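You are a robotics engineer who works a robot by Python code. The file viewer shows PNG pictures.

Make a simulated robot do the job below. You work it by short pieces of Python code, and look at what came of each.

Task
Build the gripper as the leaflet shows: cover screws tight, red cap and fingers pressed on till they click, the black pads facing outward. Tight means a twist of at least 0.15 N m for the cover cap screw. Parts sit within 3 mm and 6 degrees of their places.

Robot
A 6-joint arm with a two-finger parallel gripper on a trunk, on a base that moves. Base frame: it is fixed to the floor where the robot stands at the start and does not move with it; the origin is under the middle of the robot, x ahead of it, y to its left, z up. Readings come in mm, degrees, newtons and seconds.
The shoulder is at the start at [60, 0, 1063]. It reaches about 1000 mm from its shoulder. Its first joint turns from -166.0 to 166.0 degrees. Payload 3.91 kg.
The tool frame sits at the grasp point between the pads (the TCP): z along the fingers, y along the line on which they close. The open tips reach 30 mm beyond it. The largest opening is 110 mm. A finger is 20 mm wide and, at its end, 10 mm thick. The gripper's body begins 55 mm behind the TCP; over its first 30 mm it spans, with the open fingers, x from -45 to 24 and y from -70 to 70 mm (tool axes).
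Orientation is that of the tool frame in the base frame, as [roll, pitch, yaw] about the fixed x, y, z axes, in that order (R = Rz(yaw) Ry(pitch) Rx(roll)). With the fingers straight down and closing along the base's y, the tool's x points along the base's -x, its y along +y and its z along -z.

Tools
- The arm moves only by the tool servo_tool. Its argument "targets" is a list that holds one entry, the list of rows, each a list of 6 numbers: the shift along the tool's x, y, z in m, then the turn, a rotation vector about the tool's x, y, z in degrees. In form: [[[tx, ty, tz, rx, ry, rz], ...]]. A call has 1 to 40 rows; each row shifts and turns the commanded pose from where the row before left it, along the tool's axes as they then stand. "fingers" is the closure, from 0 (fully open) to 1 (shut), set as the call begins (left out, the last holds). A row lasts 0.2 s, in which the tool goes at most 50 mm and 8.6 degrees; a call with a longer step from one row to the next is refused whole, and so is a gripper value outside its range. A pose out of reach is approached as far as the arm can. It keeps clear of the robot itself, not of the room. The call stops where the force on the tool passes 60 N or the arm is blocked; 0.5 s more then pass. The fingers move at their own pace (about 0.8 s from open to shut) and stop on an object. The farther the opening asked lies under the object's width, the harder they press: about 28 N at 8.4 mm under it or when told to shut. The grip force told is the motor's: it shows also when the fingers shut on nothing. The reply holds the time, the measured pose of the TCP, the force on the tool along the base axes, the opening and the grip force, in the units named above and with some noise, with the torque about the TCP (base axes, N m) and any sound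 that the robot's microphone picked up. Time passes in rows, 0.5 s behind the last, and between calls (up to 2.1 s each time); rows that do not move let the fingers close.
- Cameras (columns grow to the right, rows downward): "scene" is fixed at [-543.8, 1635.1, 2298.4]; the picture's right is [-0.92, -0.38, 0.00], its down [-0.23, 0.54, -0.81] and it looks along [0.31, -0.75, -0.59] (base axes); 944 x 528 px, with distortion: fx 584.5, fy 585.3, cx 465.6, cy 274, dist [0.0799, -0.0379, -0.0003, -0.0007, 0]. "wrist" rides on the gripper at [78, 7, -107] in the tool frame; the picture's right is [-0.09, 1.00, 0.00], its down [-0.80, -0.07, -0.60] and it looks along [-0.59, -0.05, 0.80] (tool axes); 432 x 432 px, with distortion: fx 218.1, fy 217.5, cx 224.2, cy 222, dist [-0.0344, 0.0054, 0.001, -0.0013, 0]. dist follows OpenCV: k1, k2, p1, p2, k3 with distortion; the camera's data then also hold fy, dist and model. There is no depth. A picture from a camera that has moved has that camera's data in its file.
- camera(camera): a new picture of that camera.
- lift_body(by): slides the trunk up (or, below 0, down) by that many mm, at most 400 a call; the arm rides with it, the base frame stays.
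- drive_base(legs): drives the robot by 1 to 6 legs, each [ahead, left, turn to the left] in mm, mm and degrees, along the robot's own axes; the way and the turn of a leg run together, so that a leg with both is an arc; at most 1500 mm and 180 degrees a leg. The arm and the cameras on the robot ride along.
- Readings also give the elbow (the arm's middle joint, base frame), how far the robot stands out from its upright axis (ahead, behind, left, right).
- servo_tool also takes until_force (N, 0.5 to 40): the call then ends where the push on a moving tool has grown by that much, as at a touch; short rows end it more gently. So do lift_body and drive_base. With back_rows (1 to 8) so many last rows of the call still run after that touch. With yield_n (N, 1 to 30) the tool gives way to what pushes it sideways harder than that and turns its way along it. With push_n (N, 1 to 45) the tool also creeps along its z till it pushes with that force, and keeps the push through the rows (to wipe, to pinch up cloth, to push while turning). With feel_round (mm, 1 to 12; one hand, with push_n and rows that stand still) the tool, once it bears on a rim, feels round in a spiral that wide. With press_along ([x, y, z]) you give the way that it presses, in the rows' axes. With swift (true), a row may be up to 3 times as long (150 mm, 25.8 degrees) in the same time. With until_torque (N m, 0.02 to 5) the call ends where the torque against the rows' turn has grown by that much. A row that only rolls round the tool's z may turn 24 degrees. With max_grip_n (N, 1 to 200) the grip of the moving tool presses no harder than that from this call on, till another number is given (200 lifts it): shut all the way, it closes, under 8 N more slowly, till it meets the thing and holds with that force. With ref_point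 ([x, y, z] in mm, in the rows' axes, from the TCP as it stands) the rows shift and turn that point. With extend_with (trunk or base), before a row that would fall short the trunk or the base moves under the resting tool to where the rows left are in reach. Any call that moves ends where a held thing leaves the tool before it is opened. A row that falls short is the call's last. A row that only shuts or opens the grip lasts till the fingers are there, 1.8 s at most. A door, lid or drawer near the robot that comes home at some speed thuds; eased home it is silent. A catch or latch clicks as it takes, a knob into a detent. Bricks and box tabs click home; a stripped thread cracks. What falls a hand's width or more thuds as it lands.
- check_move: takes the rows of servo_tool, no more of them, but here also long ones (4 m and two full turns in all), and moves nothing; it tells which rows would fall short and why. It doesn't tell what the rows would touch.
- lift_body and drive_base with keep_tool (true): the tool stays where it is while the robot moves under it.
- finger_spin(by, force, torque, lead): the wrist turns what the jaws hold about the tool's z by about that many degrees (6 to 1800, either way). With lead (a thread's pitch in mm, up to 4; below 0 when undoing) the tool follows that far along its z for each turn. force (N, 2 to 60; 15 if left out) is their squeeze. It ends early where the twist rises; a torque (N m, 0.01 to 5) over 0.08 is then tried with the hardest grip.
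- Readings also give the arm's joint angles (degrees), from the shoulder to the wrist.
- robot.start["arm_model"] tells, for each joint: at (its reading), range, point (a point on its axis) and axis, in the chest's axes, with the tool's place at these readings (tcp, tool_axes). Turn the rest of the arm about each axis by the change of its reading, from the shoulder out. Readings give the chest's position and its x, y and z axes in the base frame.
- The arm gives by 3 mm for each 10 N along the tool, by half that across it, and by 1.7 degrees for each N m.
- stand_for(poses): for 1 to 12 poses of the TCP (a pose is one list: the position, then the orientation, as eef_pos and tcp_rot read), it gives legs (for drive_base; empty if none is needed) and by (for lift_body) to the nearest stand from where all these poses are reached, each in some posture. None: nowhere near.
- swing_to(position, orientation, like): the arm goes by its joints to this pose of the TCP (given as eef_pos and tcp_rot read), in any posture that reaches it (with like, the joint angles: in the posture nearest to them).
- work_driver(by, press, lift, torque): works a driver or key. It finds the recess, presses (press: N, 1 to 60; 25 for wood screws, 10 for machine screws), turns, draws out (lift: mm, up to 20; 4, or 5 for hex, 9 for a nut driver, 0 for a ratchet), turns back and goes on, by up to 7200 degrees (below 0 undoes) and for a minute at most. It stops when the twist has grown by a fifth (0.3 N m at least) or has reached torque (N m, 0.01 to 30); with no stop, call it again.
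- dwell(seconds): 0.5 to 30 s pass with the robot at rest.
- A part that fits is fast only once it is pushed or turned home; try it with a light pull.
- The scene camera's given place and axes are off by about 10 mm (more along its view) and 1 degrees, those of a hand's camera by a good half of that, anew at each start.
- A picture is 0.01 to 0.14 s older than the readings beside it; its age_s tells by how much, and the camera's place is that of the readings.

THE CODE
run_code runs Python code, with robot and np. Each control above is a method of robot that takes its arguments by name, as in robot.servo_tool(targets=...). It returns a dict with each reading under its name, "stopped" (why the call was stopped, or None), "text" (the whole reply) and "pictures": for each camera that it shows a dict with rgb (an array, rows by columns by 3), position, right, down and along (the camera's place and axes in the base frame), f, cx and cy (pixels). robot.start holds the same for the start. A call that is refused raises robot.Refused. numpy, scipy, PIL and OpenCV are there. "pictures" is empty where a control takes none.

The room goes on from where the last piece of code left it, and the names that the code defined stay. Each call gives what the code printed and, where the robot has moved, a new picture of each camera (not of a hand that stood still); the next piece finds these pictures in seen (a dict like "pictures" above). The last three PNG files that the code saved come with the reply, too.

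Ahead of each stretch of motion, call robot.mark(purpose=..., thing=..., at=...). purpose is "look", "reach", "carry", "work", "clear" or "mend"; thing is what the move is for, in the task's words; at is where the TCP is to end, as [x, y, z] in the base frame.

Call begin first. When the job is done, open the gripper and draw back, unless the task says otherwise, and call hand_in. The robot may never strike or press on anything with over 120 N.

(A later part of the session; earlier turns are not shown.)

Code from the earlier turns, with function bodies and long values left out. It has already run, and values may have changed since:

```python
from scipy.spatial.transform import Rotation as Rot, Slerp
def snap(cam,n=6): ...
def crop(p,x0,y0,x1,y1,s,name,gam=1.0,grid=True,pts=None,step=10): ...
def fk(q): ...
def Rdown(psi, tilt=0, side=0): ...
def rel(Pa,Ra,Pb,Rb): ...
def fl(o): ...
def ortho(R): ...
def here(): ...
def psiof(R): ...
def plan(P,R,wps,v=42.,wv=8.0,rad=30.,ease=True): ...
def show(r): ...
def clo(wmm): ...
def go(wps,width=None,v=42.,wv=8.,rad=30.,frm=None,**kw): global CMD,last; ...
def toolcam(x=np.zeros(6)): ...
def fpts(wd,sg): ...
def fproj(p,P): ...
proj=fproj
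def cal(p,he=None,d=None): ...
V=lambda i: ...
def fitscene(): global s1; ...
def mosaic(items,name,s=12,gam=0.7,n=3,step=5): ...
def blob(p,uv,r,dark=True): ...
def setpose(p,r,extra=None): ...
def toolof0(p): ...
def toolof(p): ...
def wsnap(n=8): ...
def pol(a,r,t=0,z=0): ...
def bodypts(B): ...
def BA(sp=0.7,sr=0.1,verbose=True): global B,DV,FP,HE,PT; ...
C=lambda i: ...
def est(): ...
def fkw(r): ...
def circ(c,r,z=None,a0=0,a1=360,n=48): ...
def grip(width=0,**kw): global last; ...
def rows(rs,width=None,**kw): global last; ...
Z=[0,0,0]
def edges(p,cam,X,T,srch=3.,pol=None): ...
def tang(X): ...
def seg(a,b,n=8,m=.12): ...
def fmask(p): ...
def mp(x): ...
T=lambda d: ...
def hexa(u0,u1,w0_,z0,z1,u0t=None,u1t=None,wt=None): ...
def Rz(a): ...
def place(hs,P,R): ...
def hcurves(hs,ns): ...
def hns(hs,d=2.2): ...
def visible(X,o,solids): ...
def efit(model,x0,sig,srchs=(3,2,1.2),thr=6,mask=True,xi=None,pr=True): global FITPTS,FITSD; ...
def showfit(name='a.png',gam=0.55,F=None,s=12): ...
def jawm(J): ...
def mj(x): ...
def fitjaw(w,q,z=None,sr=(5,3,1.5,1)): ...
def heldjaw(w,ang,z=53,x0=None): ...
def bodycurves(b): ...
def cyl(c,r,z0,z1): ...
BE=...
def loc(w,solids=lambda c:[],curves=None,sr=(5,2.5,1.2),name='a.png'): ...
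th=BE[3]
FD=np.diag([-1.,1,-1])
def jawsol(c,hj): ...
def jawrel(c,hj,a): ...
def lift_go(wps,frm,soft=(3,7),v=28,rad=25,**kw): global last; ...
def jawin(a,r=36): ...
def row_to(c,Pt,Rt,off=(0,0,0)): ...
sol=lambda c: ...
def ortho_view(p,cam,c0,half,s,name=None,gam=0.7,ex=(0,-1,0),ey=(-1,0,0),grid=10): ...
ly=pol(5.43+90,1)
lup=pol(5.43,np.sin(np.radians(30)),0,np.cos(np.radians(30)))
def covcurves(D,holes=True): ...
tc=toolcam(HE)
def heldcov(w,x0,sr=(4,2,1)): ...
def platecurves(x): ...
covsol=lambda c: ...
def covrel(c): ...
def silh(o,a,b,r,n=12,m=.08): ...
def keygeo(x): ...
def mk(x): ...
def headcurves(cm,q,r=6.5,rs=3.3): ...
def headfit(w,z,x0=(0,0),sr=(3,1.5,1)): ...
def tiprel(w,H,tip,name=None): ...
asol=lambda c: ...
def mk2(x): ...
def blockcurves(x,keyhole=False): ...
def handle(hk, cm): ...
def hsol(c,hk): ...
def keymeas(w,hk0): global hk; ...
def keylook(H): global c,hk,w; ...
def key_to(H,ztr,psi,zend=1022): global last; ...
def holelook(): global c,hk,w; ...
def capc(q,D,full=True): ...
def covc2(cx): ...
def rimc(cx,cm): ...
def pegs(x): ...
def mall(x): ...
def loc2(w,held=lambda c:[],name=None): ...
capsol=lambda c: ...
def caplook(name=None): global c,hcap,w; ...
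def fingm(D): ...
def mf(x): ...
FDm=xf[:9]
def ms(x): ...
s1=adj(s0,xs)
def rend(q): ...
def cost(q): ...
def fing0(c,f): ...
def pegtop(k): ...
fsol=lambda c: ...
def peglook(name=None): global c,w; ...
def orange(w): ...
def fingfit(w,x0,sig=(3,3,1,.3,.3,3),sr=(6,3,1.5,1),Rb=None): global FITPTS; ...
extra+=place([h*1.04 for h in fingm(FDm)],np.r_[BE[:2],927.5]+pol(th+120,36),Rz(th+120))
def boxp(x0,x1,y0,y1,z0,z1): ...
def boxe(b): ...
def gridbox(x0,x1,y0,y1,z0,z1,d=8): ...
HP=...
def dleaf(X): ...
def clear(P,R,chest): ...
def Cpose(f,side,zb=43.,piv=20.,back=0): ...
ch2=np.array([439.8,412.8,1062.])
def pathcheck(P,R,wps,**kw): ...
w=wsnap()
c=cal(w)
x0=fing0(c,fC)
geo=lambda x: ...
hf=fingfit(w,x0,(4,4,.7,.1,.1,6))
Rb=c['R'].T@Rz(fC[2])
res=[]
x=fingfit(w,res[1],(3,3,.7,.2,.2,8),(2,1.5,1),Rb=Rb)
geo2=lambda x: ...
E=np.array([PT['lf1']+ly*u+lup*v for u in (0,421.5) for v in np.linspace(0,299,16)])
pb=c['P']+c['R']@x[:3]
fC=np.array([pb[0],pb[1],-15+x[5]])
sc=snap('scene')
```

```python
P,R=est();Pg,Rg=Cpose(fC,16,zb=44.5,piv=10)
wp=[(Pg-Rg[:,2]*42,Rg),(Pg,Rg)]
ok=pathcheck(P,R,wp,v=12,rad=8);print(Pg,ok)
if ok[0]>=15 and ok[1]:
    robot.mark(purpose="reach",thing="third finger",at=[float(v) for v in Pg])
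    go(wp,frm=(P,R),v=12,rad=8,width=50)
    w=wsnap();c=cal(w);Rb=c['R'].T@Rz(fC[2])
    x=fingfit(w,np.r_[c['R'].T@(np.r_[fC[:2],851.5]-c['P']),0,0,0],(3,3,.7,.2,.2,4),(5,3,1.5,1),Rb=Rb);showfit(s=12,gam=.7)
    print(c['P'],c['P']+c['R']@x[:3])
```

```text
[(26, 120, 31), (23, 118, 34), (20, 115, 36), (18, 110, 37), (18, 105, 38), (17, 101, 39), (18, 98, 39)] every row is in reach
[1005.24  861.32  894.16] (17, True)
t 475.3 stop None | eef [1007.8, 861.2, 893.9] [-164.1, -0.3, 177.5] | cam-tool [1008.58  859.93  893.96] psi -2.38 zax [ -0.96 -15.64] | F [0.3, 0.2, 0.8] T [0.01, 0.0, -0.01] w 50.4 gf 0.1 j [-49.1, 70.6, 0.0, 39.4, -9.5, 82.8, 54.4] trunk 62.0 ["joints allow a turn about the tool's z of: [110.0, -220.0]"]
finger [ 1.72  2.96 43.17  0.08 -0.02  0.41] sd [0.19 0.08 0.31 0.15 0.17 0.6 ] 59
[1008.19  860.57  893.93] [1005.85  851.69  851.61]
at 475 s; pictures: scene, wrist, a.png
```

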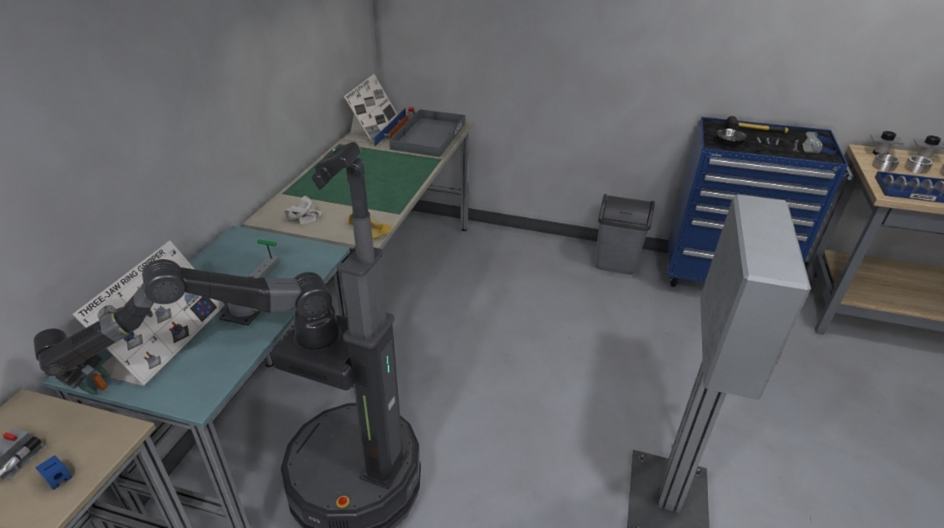

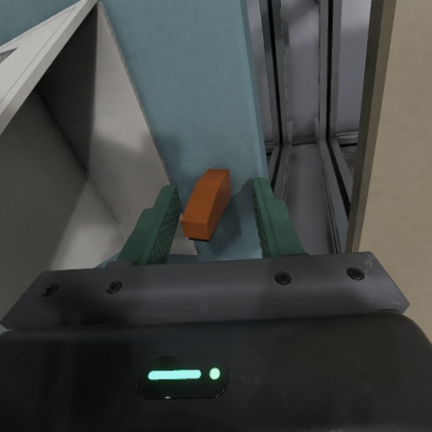

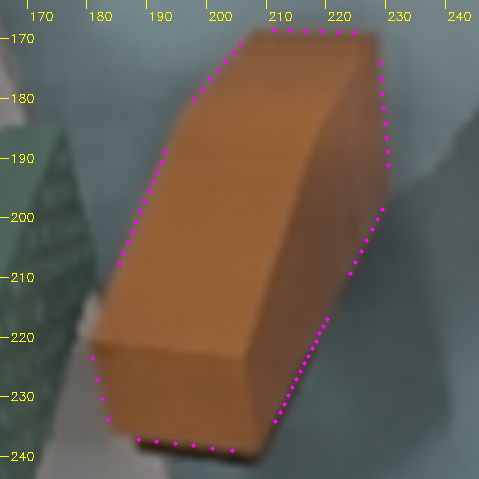

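```python
rows([[1.4,0.8,0],Z,Z,Z,Z],width=0,max_grip_n=7)
grip(0,max_grip_n=200)
w=wsnap();c=cal(w)
hf=fingfit(w,[0.3,0,41.5,0,0,0],(2,.3,2,.5,2,.5),(5,3,2,1));showfit(s=14,gam=.8)
```

```text
t 476.8 stop None | eef [1007.2, 861.9, 893.5] [-164.0, -0.2, 177.5] | cam-tool [1005.56  860.68  892.51] psi -2.37 zax [ -0.86 -15.67] | F [-0.1, -0.3, -0.9] T [-0.01, 0.0, 0.02] w 32.3 gf 0.1 j [-49.2, 70.6, 0.0, 39.7, -9.7, 82.6, 54.6] trunk 62.0 ['mean force: [0.2, -0.03, 0.02]', "joints allow a turn about the tool's z of: [110.0, -220.0]"]
t 477.5 stop None | eef [1005.7, 862.2, 893.0] [-163.8, -0.2, 177.6] | cam-tool [1004.98  860.4   892.89] psi -2.36 zax [ -0.9  -15.73] | F [-1.3, 0.0, 0.5] T [0.0, -0.01, 0.0] w 15.3 gf 28.4 j [-49.3, 70.5, 0.0, 39.8, -9.7, 82.6, 54.5] trunk 62.0 ['mean force: [-0.09, 0.21, 0.12]', "joints allow a turn about the tool's z of: [110.0, -220.0]"]
finger [ 0.78 -0.01 40.87  0.02  0.44  0.06] sd [0.48 0.19 1.23 0.48 0.97 0.47] 15
at 478 s; pictures: scene, wrist, a.png
```

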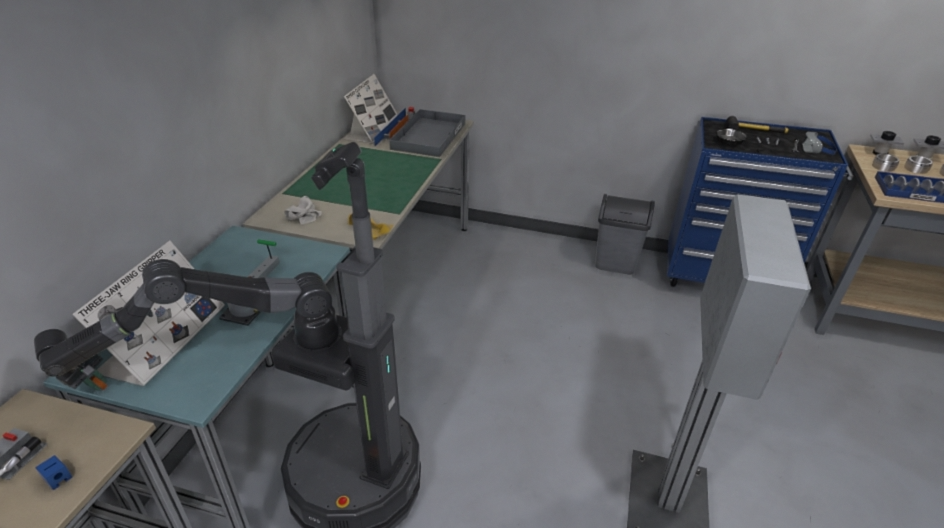

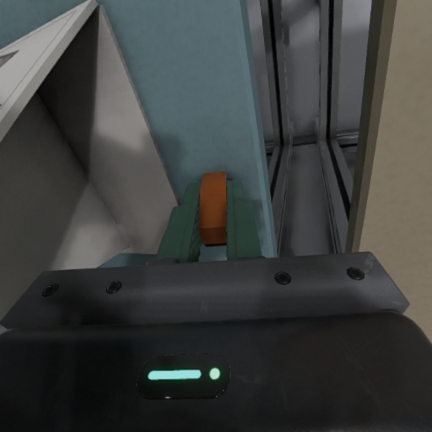

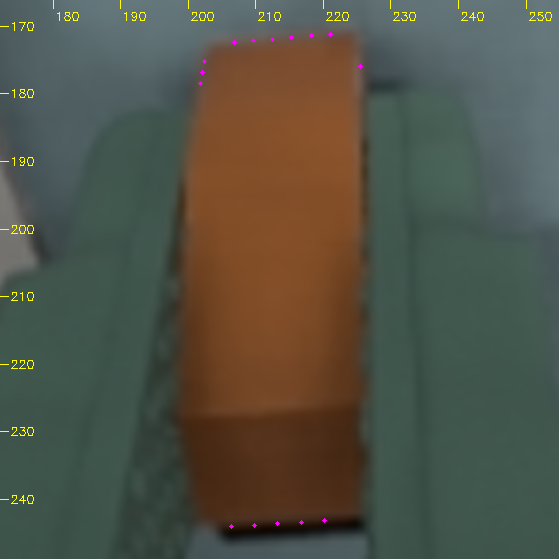

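```python
hf=fingfit(w,[0.5,0,40.8,0,0,0],(2,.3,.6,.2,.4,.3),(3,2,1))
k=0;G=pegtop(k);a=th;Rt=Rdown(a);print(G)
P,R=est();Pe=np.array([G[0],G[1],G[2]+hf[2]+9])
wp=[(P-R[:,2]*35+[0,8,0],R),([950,895,975],R),([845,870,1000],R),([860,560,1005],Rt),([G[0],G[1]+12,1003],Rt),(Pe,Rt)]
print(pathcheck(P,R,wp,v=30,rad=35))
print(PT['lf1'],len(extra))
```

```text
finger [ 0.85  0.02 40.6   0.    0.11  0.01] sd [0.24 0.15 0.43 0.2  0.32 0.29] 15
[884.55 370.43 940.79]
[(21, 105, 37), (28, 122, 35), (32, 145, 37), (35, 169, 40), (41, 190, 45), (49, 208, 50), (69, 226, 56), (86, 238, 61), (91, 236, 67), (86, 224, 72), (82, 214, 78), (82, 208, 82), (84, 206, 87), (86, 207, 91), (88, 207, 94), (91, 207, 98), (93, 206, 100), (95, 204, 102), (96, 201, 104), (95, 197, 105), (94, 192, 106), (93, 186, 106), (92, 181, 106), (90, 175, 105), (88, 169, 105), (84, 163, 105)] every row is in reach
(21, True)
[934.01 380.76 856.3 ] 4
at 478 s; pictures: scene, wrist
```

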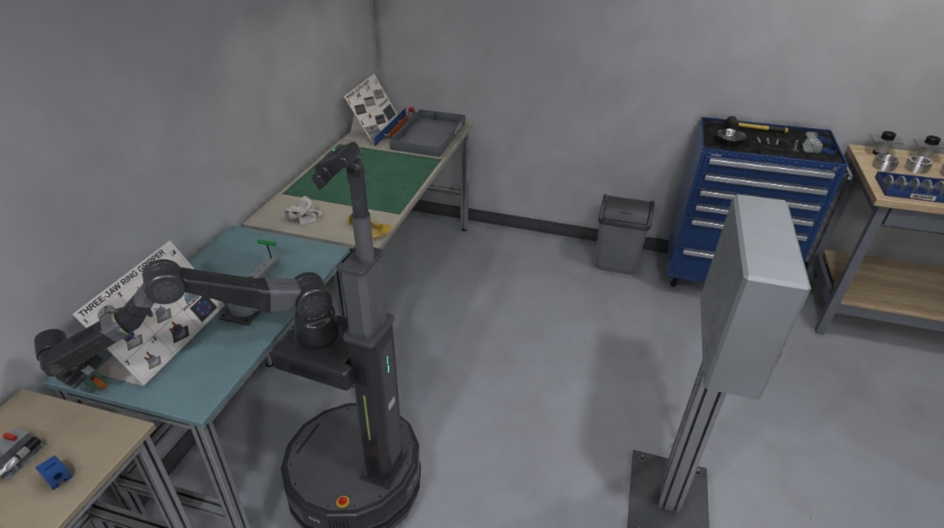

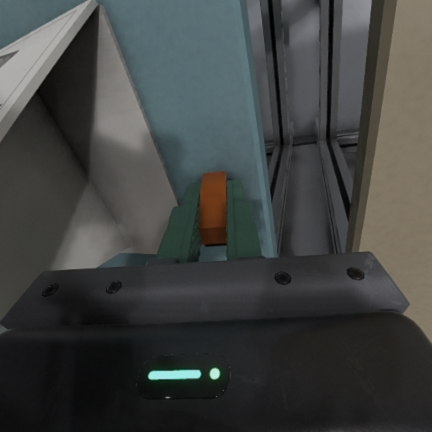

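```python
extra+=place([h*1.04 for h in fingm(FDm)],np.r_[BE[:2],927.5]+pol(th+240,35.5),Rz(th+240))
wp=[(P-R[:,2]*35+[0,8,0],R),([950,895,975],R),([850,870,1000],R),([875,560,1005],Rt),([G[0],G[1]+12,1003],Rt),(Pe,Rt)]
robot.mark(purpose="carry",thing="third finger",at=[float(v) for v in Pe])
lift_go(wp,(P,R),soft=(3,7),v=28,rad=35)
w=wsnap();c=cal(w)
hf2=fingfit(w,hf,(2,.3,.6,.2,.4,.3),(3,2,1))
d=peglook('a.png')
```

```text
t 484.3 stop None | eef [883.3, 369.8, 988.8] [179.8, 0.2, -174.7] | cam-tool [884.21 370.48 989.45] psi 5.30 zax [0.11 0.24] | F [-0.1, -0.1, -0.1] T [0.01, -0.03, -0.03] w 15.3 gf 28.4 j [-2.8, 26.1, 0.0, 105.5, 0.3, 48.3, -2.0] trunk 62.0 ["joints allow a turn about the tool's z of: [170.0, -170.0]"]
finger [ 1.22  0.06 40.33  0.    0.3   0.  ] sd [0.24 0.14 0.44 0.2  0.32 0.29] 14
fit [ 0.01  0.02 -0.06 -0.25 -0.02 -0.53] sd [0.05 0.05 0.04 0.1  0.12 0.13] n 133 rms px 0.18
pose [883.51 370.12 988.59] psi 5.24 tilt [0.12 0.24]
peg top - finger bottom [-1.8  0.   7.2] dpsi -0.178871732982941
at 484 s; pictures: scene, wrist, a.png
```

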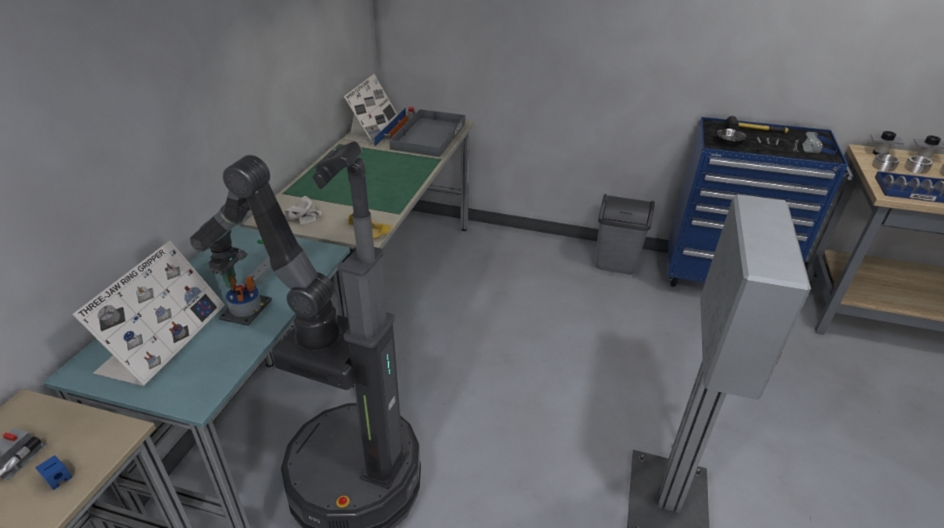

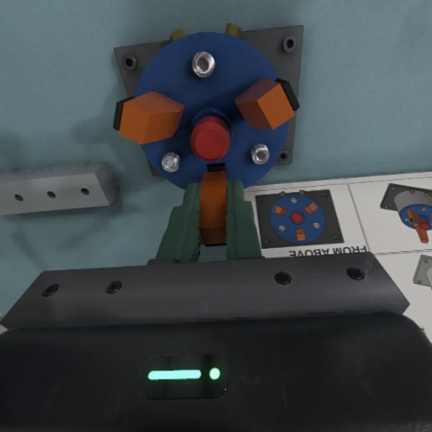

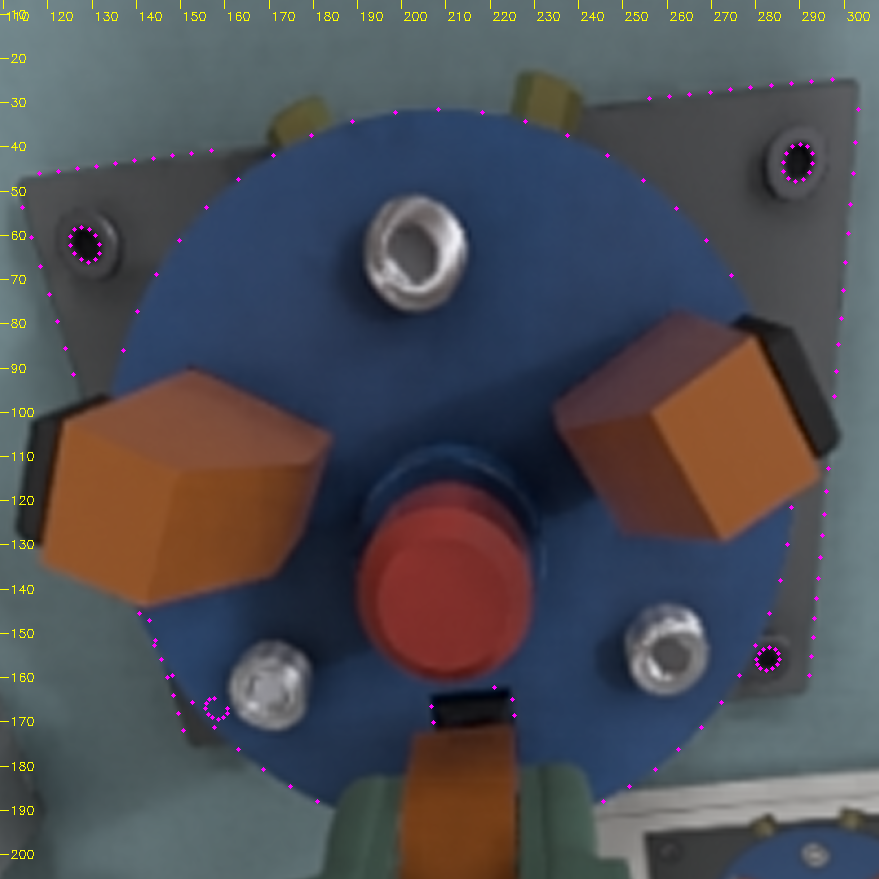

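```python
rows([[d[0]*.9,d[1]*.9,d[2]-1.8]])
d=peglook('a.png')
```

```text
t 484.9 stop None | eef [886.7, 370.8, 981.2] [179.8, 0.1, -174.7] | cam-tool [887.84 371.17 982.25] psi 5.34 zax [-0.04  0.31] | F [-0.2, 0.4, 0.5] T [-0.02, -0.02, 0.01] w 15.3 gf 27.6 j [-2.8, 27.1, 0.0, 105.4, 0.3, 47.5, -2.0] trunk 62.0 ["joints allow a turn about the tool's z of: [170.0, -170.0]"]
fit [-0.01  0.04 -0.08 -0.92 -0.18  0.38] sd [0.05 0.05 0.04 0.09 0.11 0.12] n 131 rms px 0.18
pose [886.35 370.81 982.11] psi 5.25 tilt [-0.01  0.25]
peg top - finger bottom [ 0.99 -0.41  0.72] dpsi -0.17106826687611942
at 485 s; pictures: scene, wrist, a.png
```

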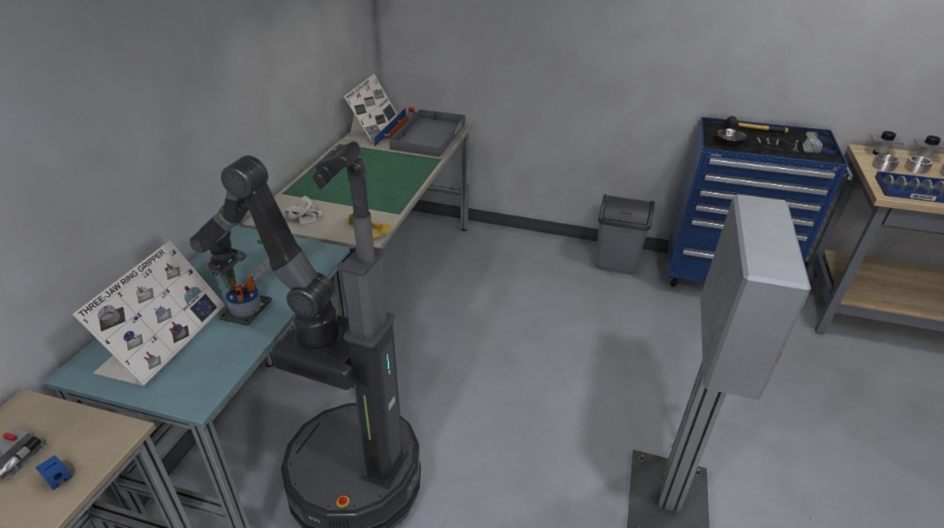

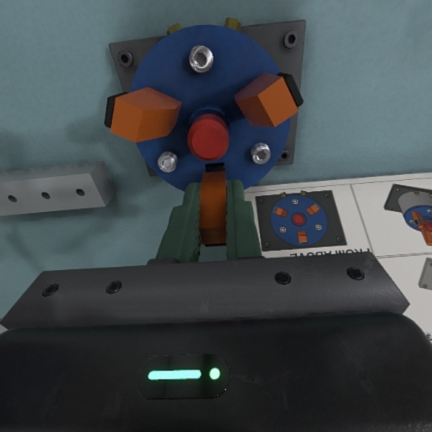

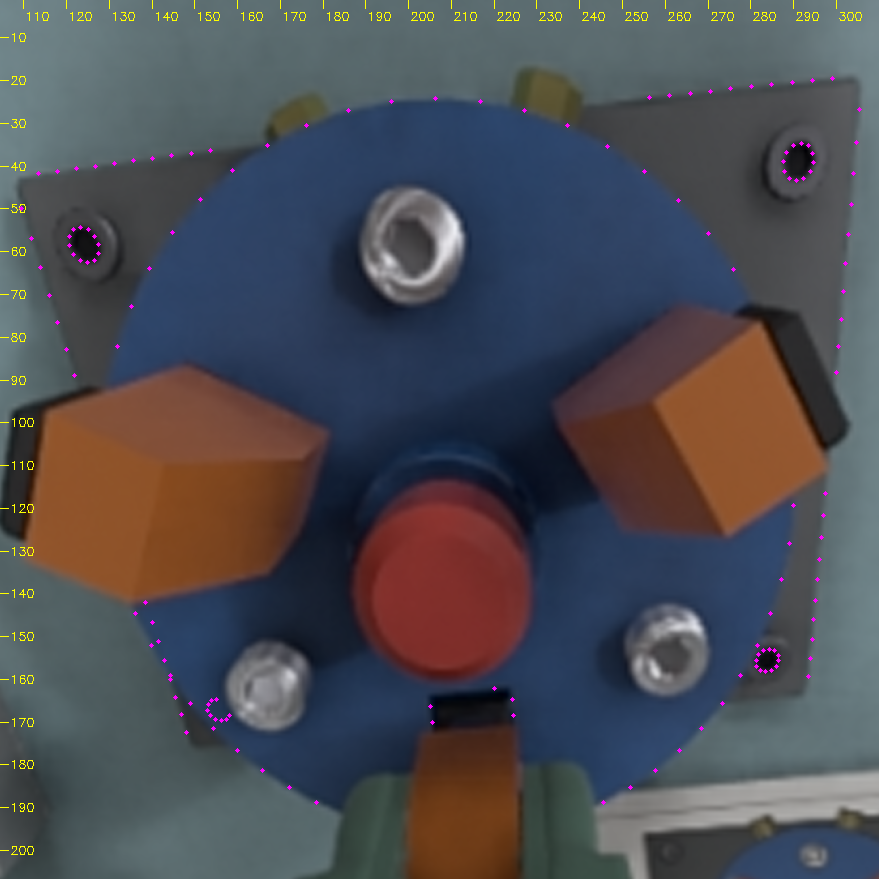

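```python
robot.mark(purpose="work",thing="third finger",at=[float(G[0]),float(G[1]),float(G[2]+hf[2]-12.4)])
rows([[d[0]*.85,d[1]*.8,0.1]]+[[0,0,1.5]]*12,until_force=6)
d=peglook('a.png')
```

```text
t 487.9 stop stopped in row 13: the force on the tool changed by as much as was asked; the commanded pose now lies on the row's line, as far along as the tool got | eef [884.2, 371.8, 968.9] [179.9, 0.2, -174.7] | cam-tool [885.87 369.68 970.12] psi 5.26 zax [0.09 0.16] | F [1.2, -1.7, -3.1] T [-0.06, -0.02, -0.01] w 15.3 gf 28.4 j [-3.0, 28.5, 0.0, 106.4, 0.1, 44.9, -1.7] trunk 62.0 ["joints allow a turn about the tool's z of: [170.0, -170.0]", 'heard: snap', "stopped in row 13: the force on the tool changed by as much as was asked; the commanded pose now lies on the row's line, as far along as the tool got"]
fit [-0.01  0.02 -0.05 -0.15  0.37 -0.53] sd [0.05 0.05 0.03 0.08 0.1  0.12] n 119 rms px 0.20
pose [884.89 371.11 968.98] psi 5.23 tilt [0.12 0.12]
peg top - finger bottom [ -0.39  -0.73 -12.41] dpsi -0.18295391949138207
at 488 s; pictures: scene, wrist, a.png
```

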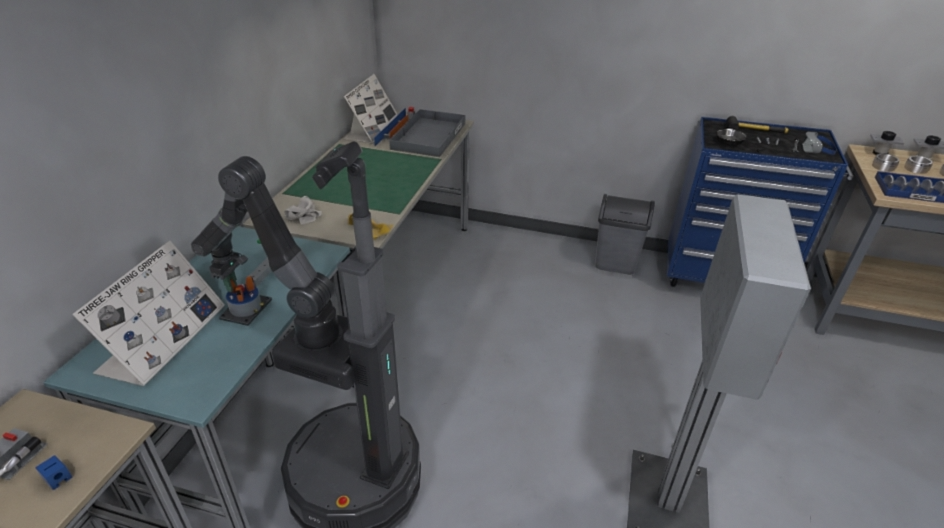

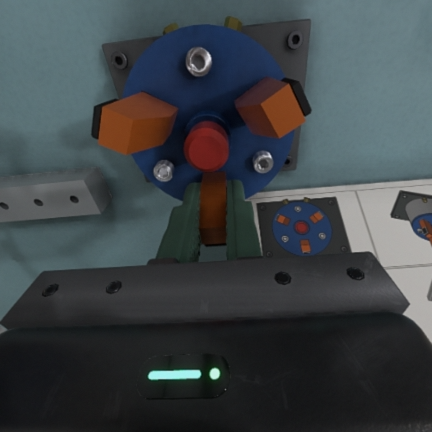

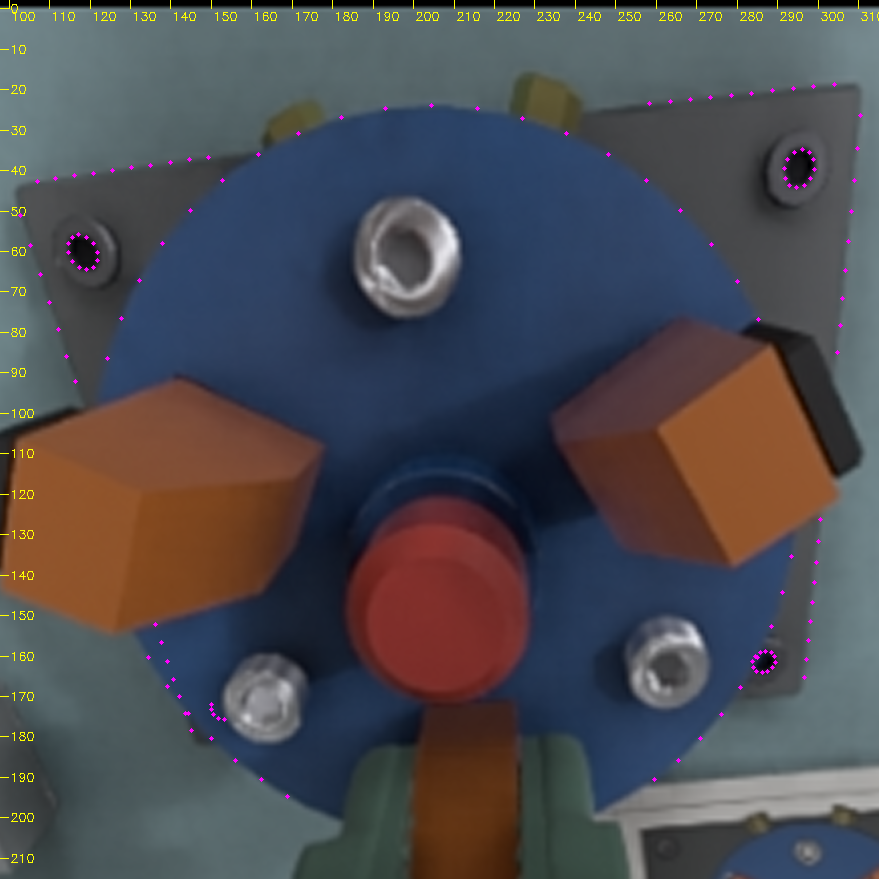

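```python
rows([[0,0,-1.0],[0,0,-0.8],Z,Z,Z])
d=peglook()
hf2=fingfit(w,hf,(2,.3,.6,.2,.4,.3),(3,2,1))
```

```text
t 489.0 stop None | eef [884.4, 371.9, 969.3] [-179.9, 0.0, -174.8] | cam-tool [885.29 371.09 969.24] psi 5.36 zax [-0.12  0.04] | F [0.3, -2.5, -4.2] T [-0.11, 0.05, 0.02] w 15.3 gf 27.9 j [-3.1, 28.5, 0.0, 106.3, 0.0, 45.2, -1.6] trunk 62.0 ['mean force: [-0.51, -2.6, -3.13]', "joints allow a turn about the tool's z of: [170.0, -170.0]"]
fit [ 0.04  0.01 -0.04  0.25 -0.18  0.17] sd [0.05 0.05 0.04 0.08 0.11 0.12] n 118 rms px 0.20
pose [885.09 371.32 969.44] psi 5.24 tilt [-0.06  0.01]
peg top - finger bottom [ -0.26  -0.87 -11.95] dpsi -0.17852737592707513
finger [ 0.73  0.01 40.63  0.01  0.07  0.02] sd [0.32 0.15 0.45 0.2  0.34 0.3 ] 10
at 489 s; pictures: scene, wrist
```

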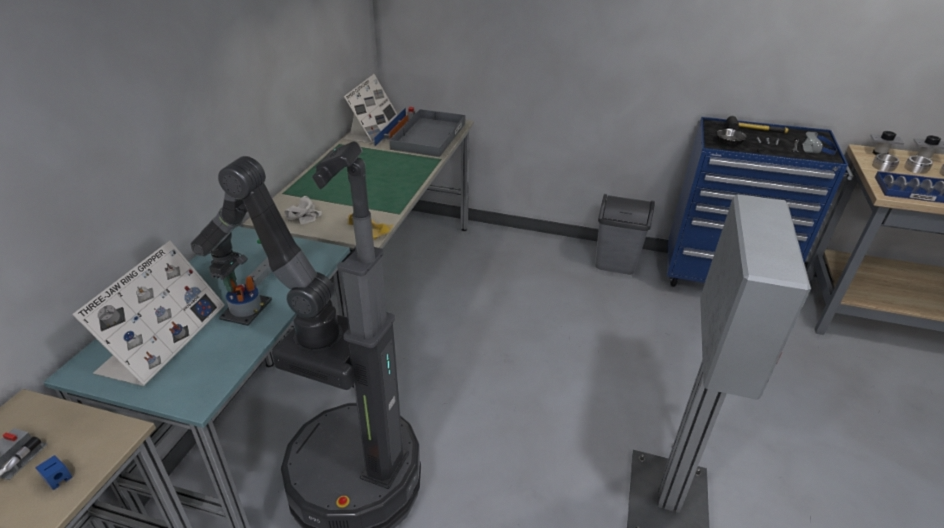

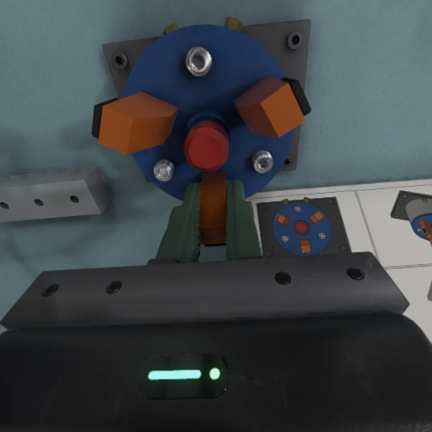

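```python
rows([[0,-0.4,-1.0],Z,Z,Z])
d=peglook()
```

```text
t 489.9 stop None | eef [884.4, 371.9, 969.3] [-179.9, -0.1, -174.8] | cam-tool [885.31 371.08 969.28] psi 5.35 zax [-0.16  0.04] | F [0.8, -3.1, -6.5] T [-0.1, -0.01, 0.04] w 15.3 gf 28.2 j [-3.1, 28.5, 0.0, 106.3, 0.0, 45.3, -1.6] trunk 62.0 ['mean force: [-0.29, -2.84, -6.69]', "joints allow a turn about the tool's z of: [170.0, -170.0]"]
fit [ 0.04 -0.01 -0.04  0.29 -0.16  0.13] sd [0.05 0.05 0.04 0.08 0.11 0.12] n 120 rms px 0.22
pose [885.14 371.33 969.42] psi 5.24 tilt [-0.12  0.01]
peg top - finger bottom [ -0.23  -0.88 -11.97] dpsi -0.17950157760637353
at 490 s; pictures: scene, wrist
```

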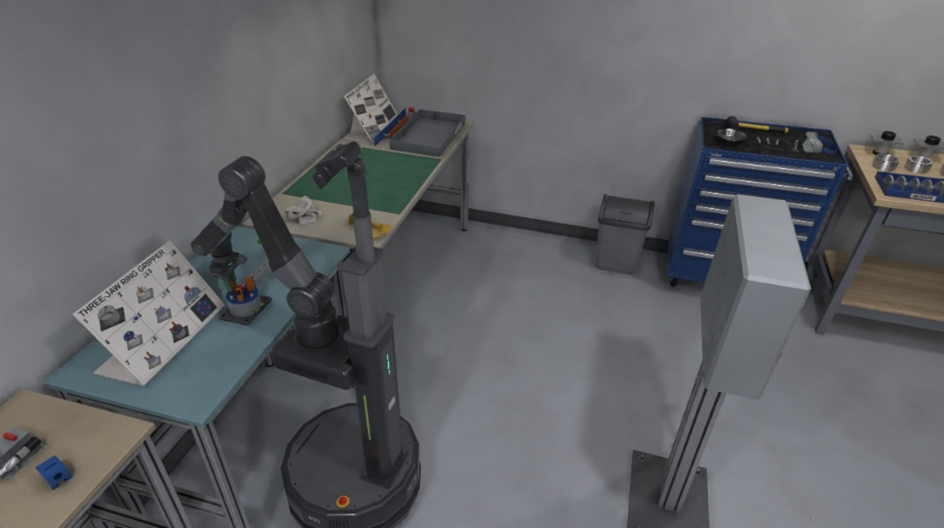

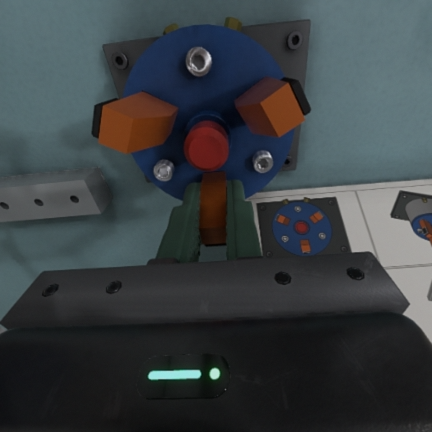

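```python
Pe=[875.,369.,1115.]
robot.mark(purpose="clear",thing="third finger",at=Pe)
rows([[0,-0.3,1.8],Z,Z],width=34)
P,R=est()
lift_go([([P[0],P[1],1040],Rt),(Pe,Rt)],(P,R),soft=(4,10),v=26,fingers=clo(70))
w=wsnap();c=loc2(w,lambda c:place([h*1.04 for h in fingm(FDm)],np.r_[BE[:2],927.5]+pol(th,35.5),Rz(th)),None)
pts=np.vstack([np.vstack(place(fingm(FDm),np.r_[BE[:2],928.5]+pol(th+120*i,35.5),Rz(th+120*i))) for i in range(3)])
u=proj(c,pts);m=(u.min(0)+u.max(0))/2
crop(w,m[0]-60,m[1]-65,m[0]+60,m[1]+55,8,'a.png',gam=.7,pts=u)
crop(w,m[0]-60,m[1]-65,m[0]+60,m[1]+55,8,'b.png',gam=.7)
sc=snap('scene');crop(sc,60,200,320,400,4,'c.png',gam=.7,step=50)
```

```text
t 490.6 stop None | eef [885.7, 371.5, 972.3] [179.9, 0.2, -174.8] | cam-tool [885.   370.02 971.16] psi 5.26 zax [0.26 0.28] | F [-0.4, -0.4, 0.1] T [-0.01, -0.01, -0.02] w 34.3 gf 0.1 j [-2.9, 28.4, 0.0, 106.3, 0.3, 44.9, -1.9] trunk 62.0 ['mean force: [0.04, -0.08, -0.43]', "joints allow a turn about the tool's z of: [170.0, -170.0]"]
t 492.7 stop None | eef [873.9, 369.3, 1114.9] [-180.0, -0.2, -174.8] | cam-tool [ 875.02  367.29 1113.86] psi 5.29 zax [-0.1   0.15] | F [0.4, -0.2, 0.2] T [0.02, -0.01, -0.01] w 70.5 gf 0.0 j [-2.7, 13.5, 0.0, 97.0, 0.0, 69.6, -2.0] trunk 62.0 ["joints allow a turn about the tool's z of: [170.0, -170.0]"]
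fit [-0.01  0.02 -0.03 -0.39 -0.01 -0.31] sd [0.06 0.06 0.05 0.26 0.28 0.25] n 165 rms px 0.17
pose [ 874.07  368.29 1114.07] psi 5.21 tilt [-0.17  0.05]
at 493 s; pictures: scene, wrist, a.png, b.png, c.png
```

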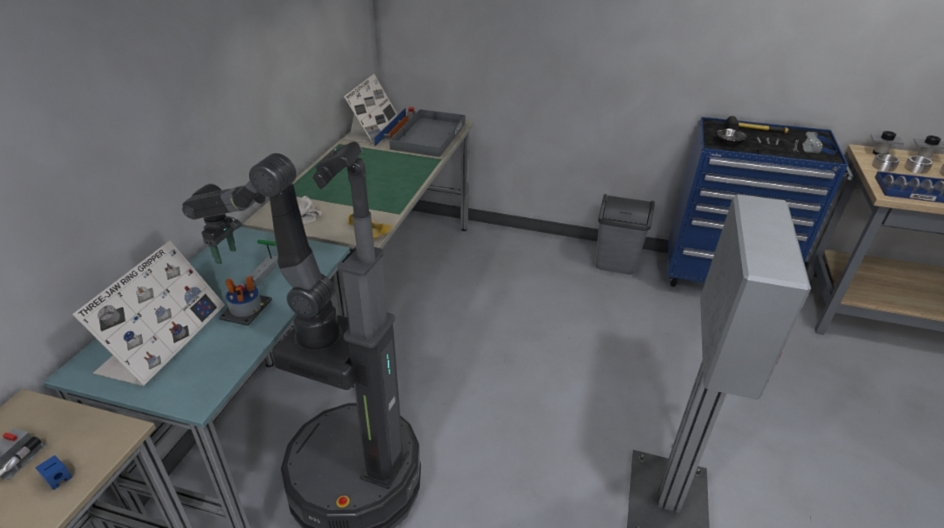

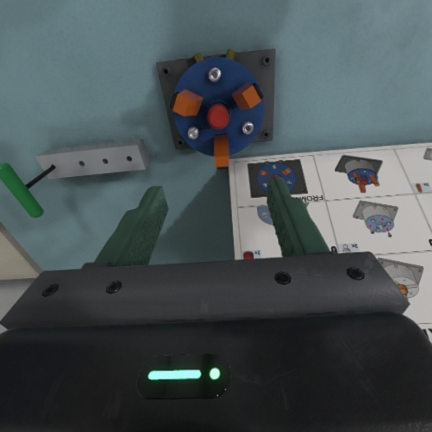

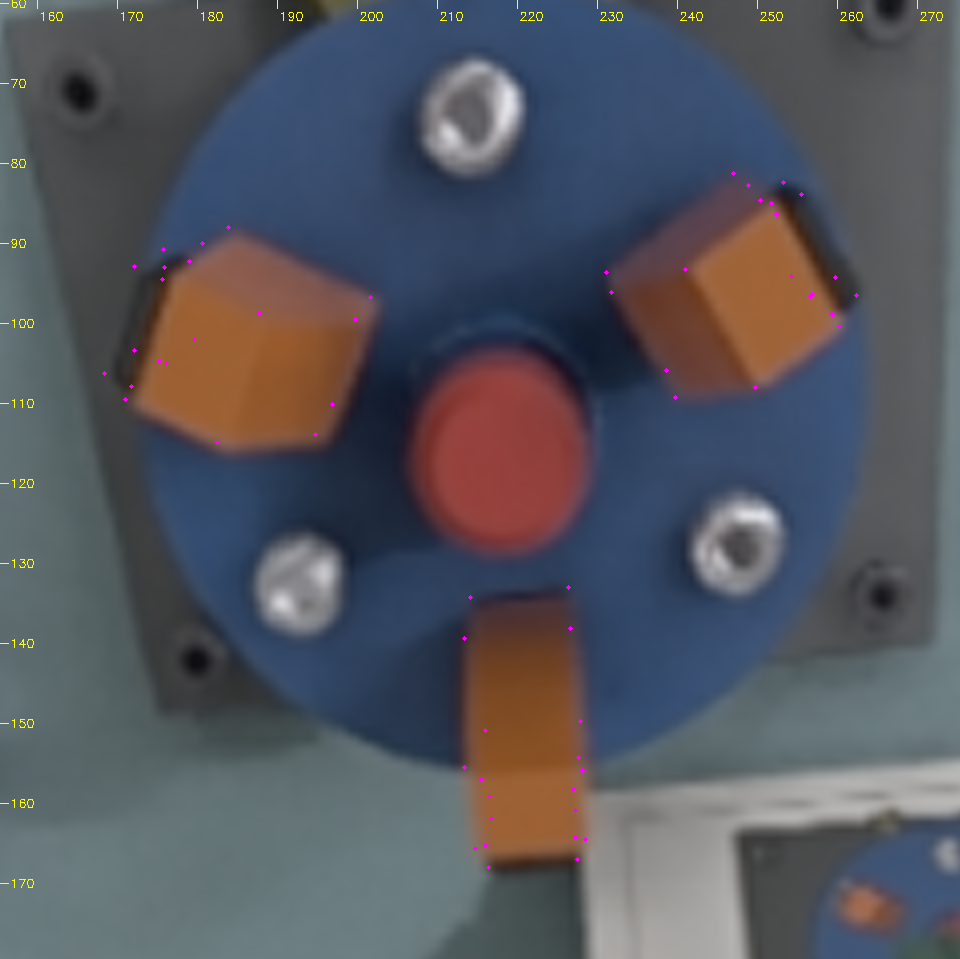

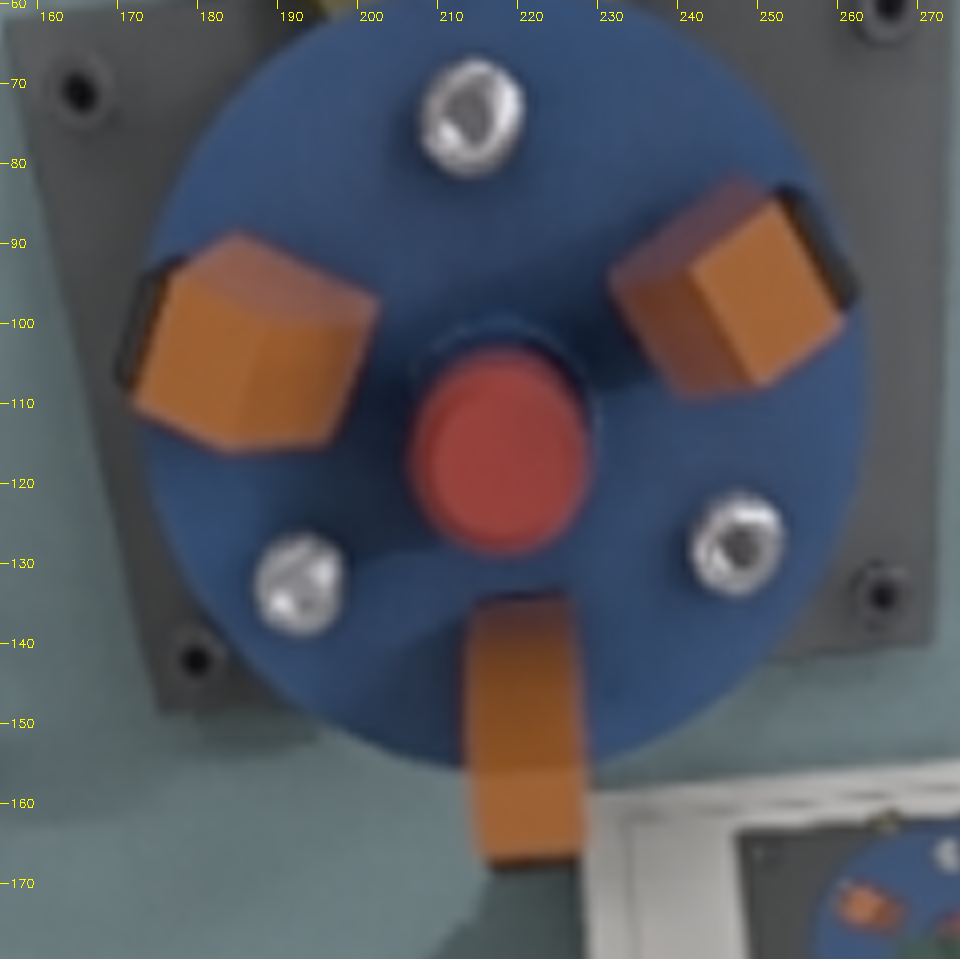

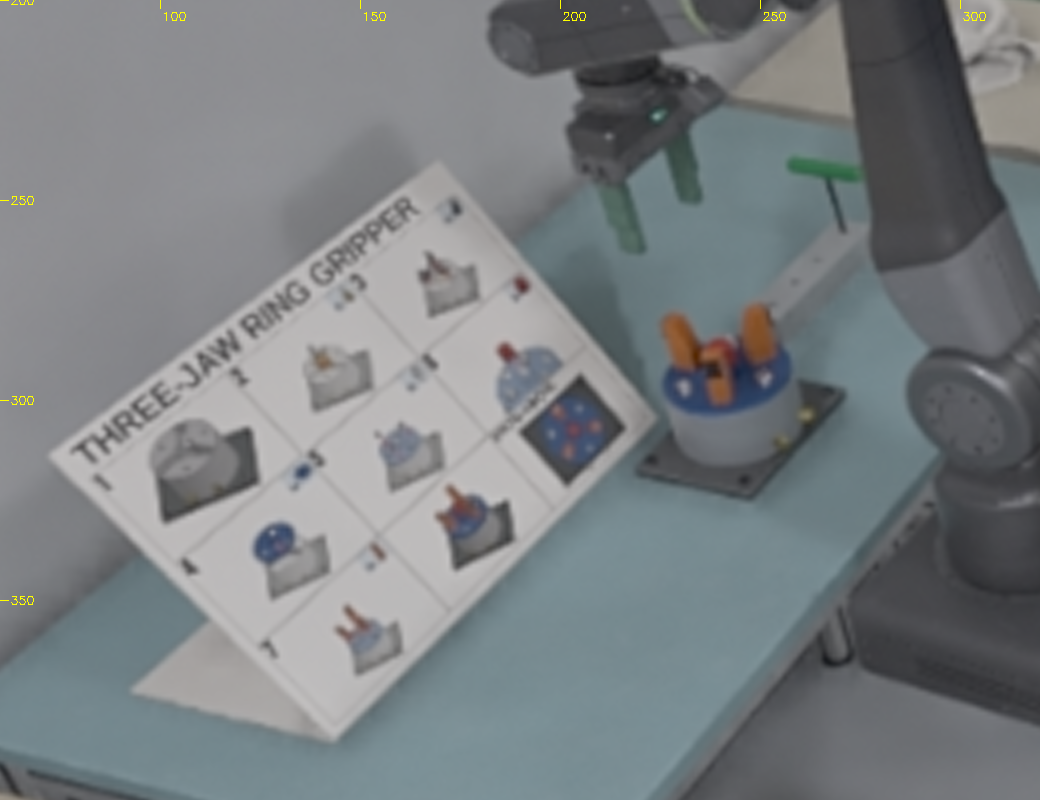

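```python
for i in range(3):
    A=th+120*i;Rb=c['R'].T@Rz(A);p0=np.r_[BE[:2],928.5]+pol(A,35.5)
    x=fingfit(w,np.r_[c['R'].T@(p0-c['P']),0,0,0],(3,3,.7,2,2,4),(3,2,1.5,1),Rb=Rb)
    p=c['P']+c['R']@x[:3];print(i,'radial, tangential, z',Rz(A).T@(p-np.r_[BE[:2],0]),'angles',x[3:])
```

```text
finger [-10.44   1.95 185.56   0.92   2.61   0.28] sd [0.28 0.14 0.69 0.26 0.42 0.54] 67
0 radial, tangential, z [ 35.15   0.66 928.49] angles [0.92 2.61 0.28]
finger [ 42.58  32.02 185.35   0.47   0.44   0.36] sd [0.16 0.2  0.65 0.28 0.28 1.16] 61
1 radial, tangential, z [ 35.66  -0.09 928.88] angles [0.47 0.44 0.36]
finger [ 41.6  -28.21 184.94  -0.54   0.56   0.18] sd [0.14 0.17 0.64 0.27 0.25 0.99] 67
2 radial, tangential, z [ 33.88  -0.07 929.22] angles [-0.54  0.56  0.18]
at 493 s; pictures: none, as the robot has not moved
```

Request:
hand_in()

```text
Handed in.
```

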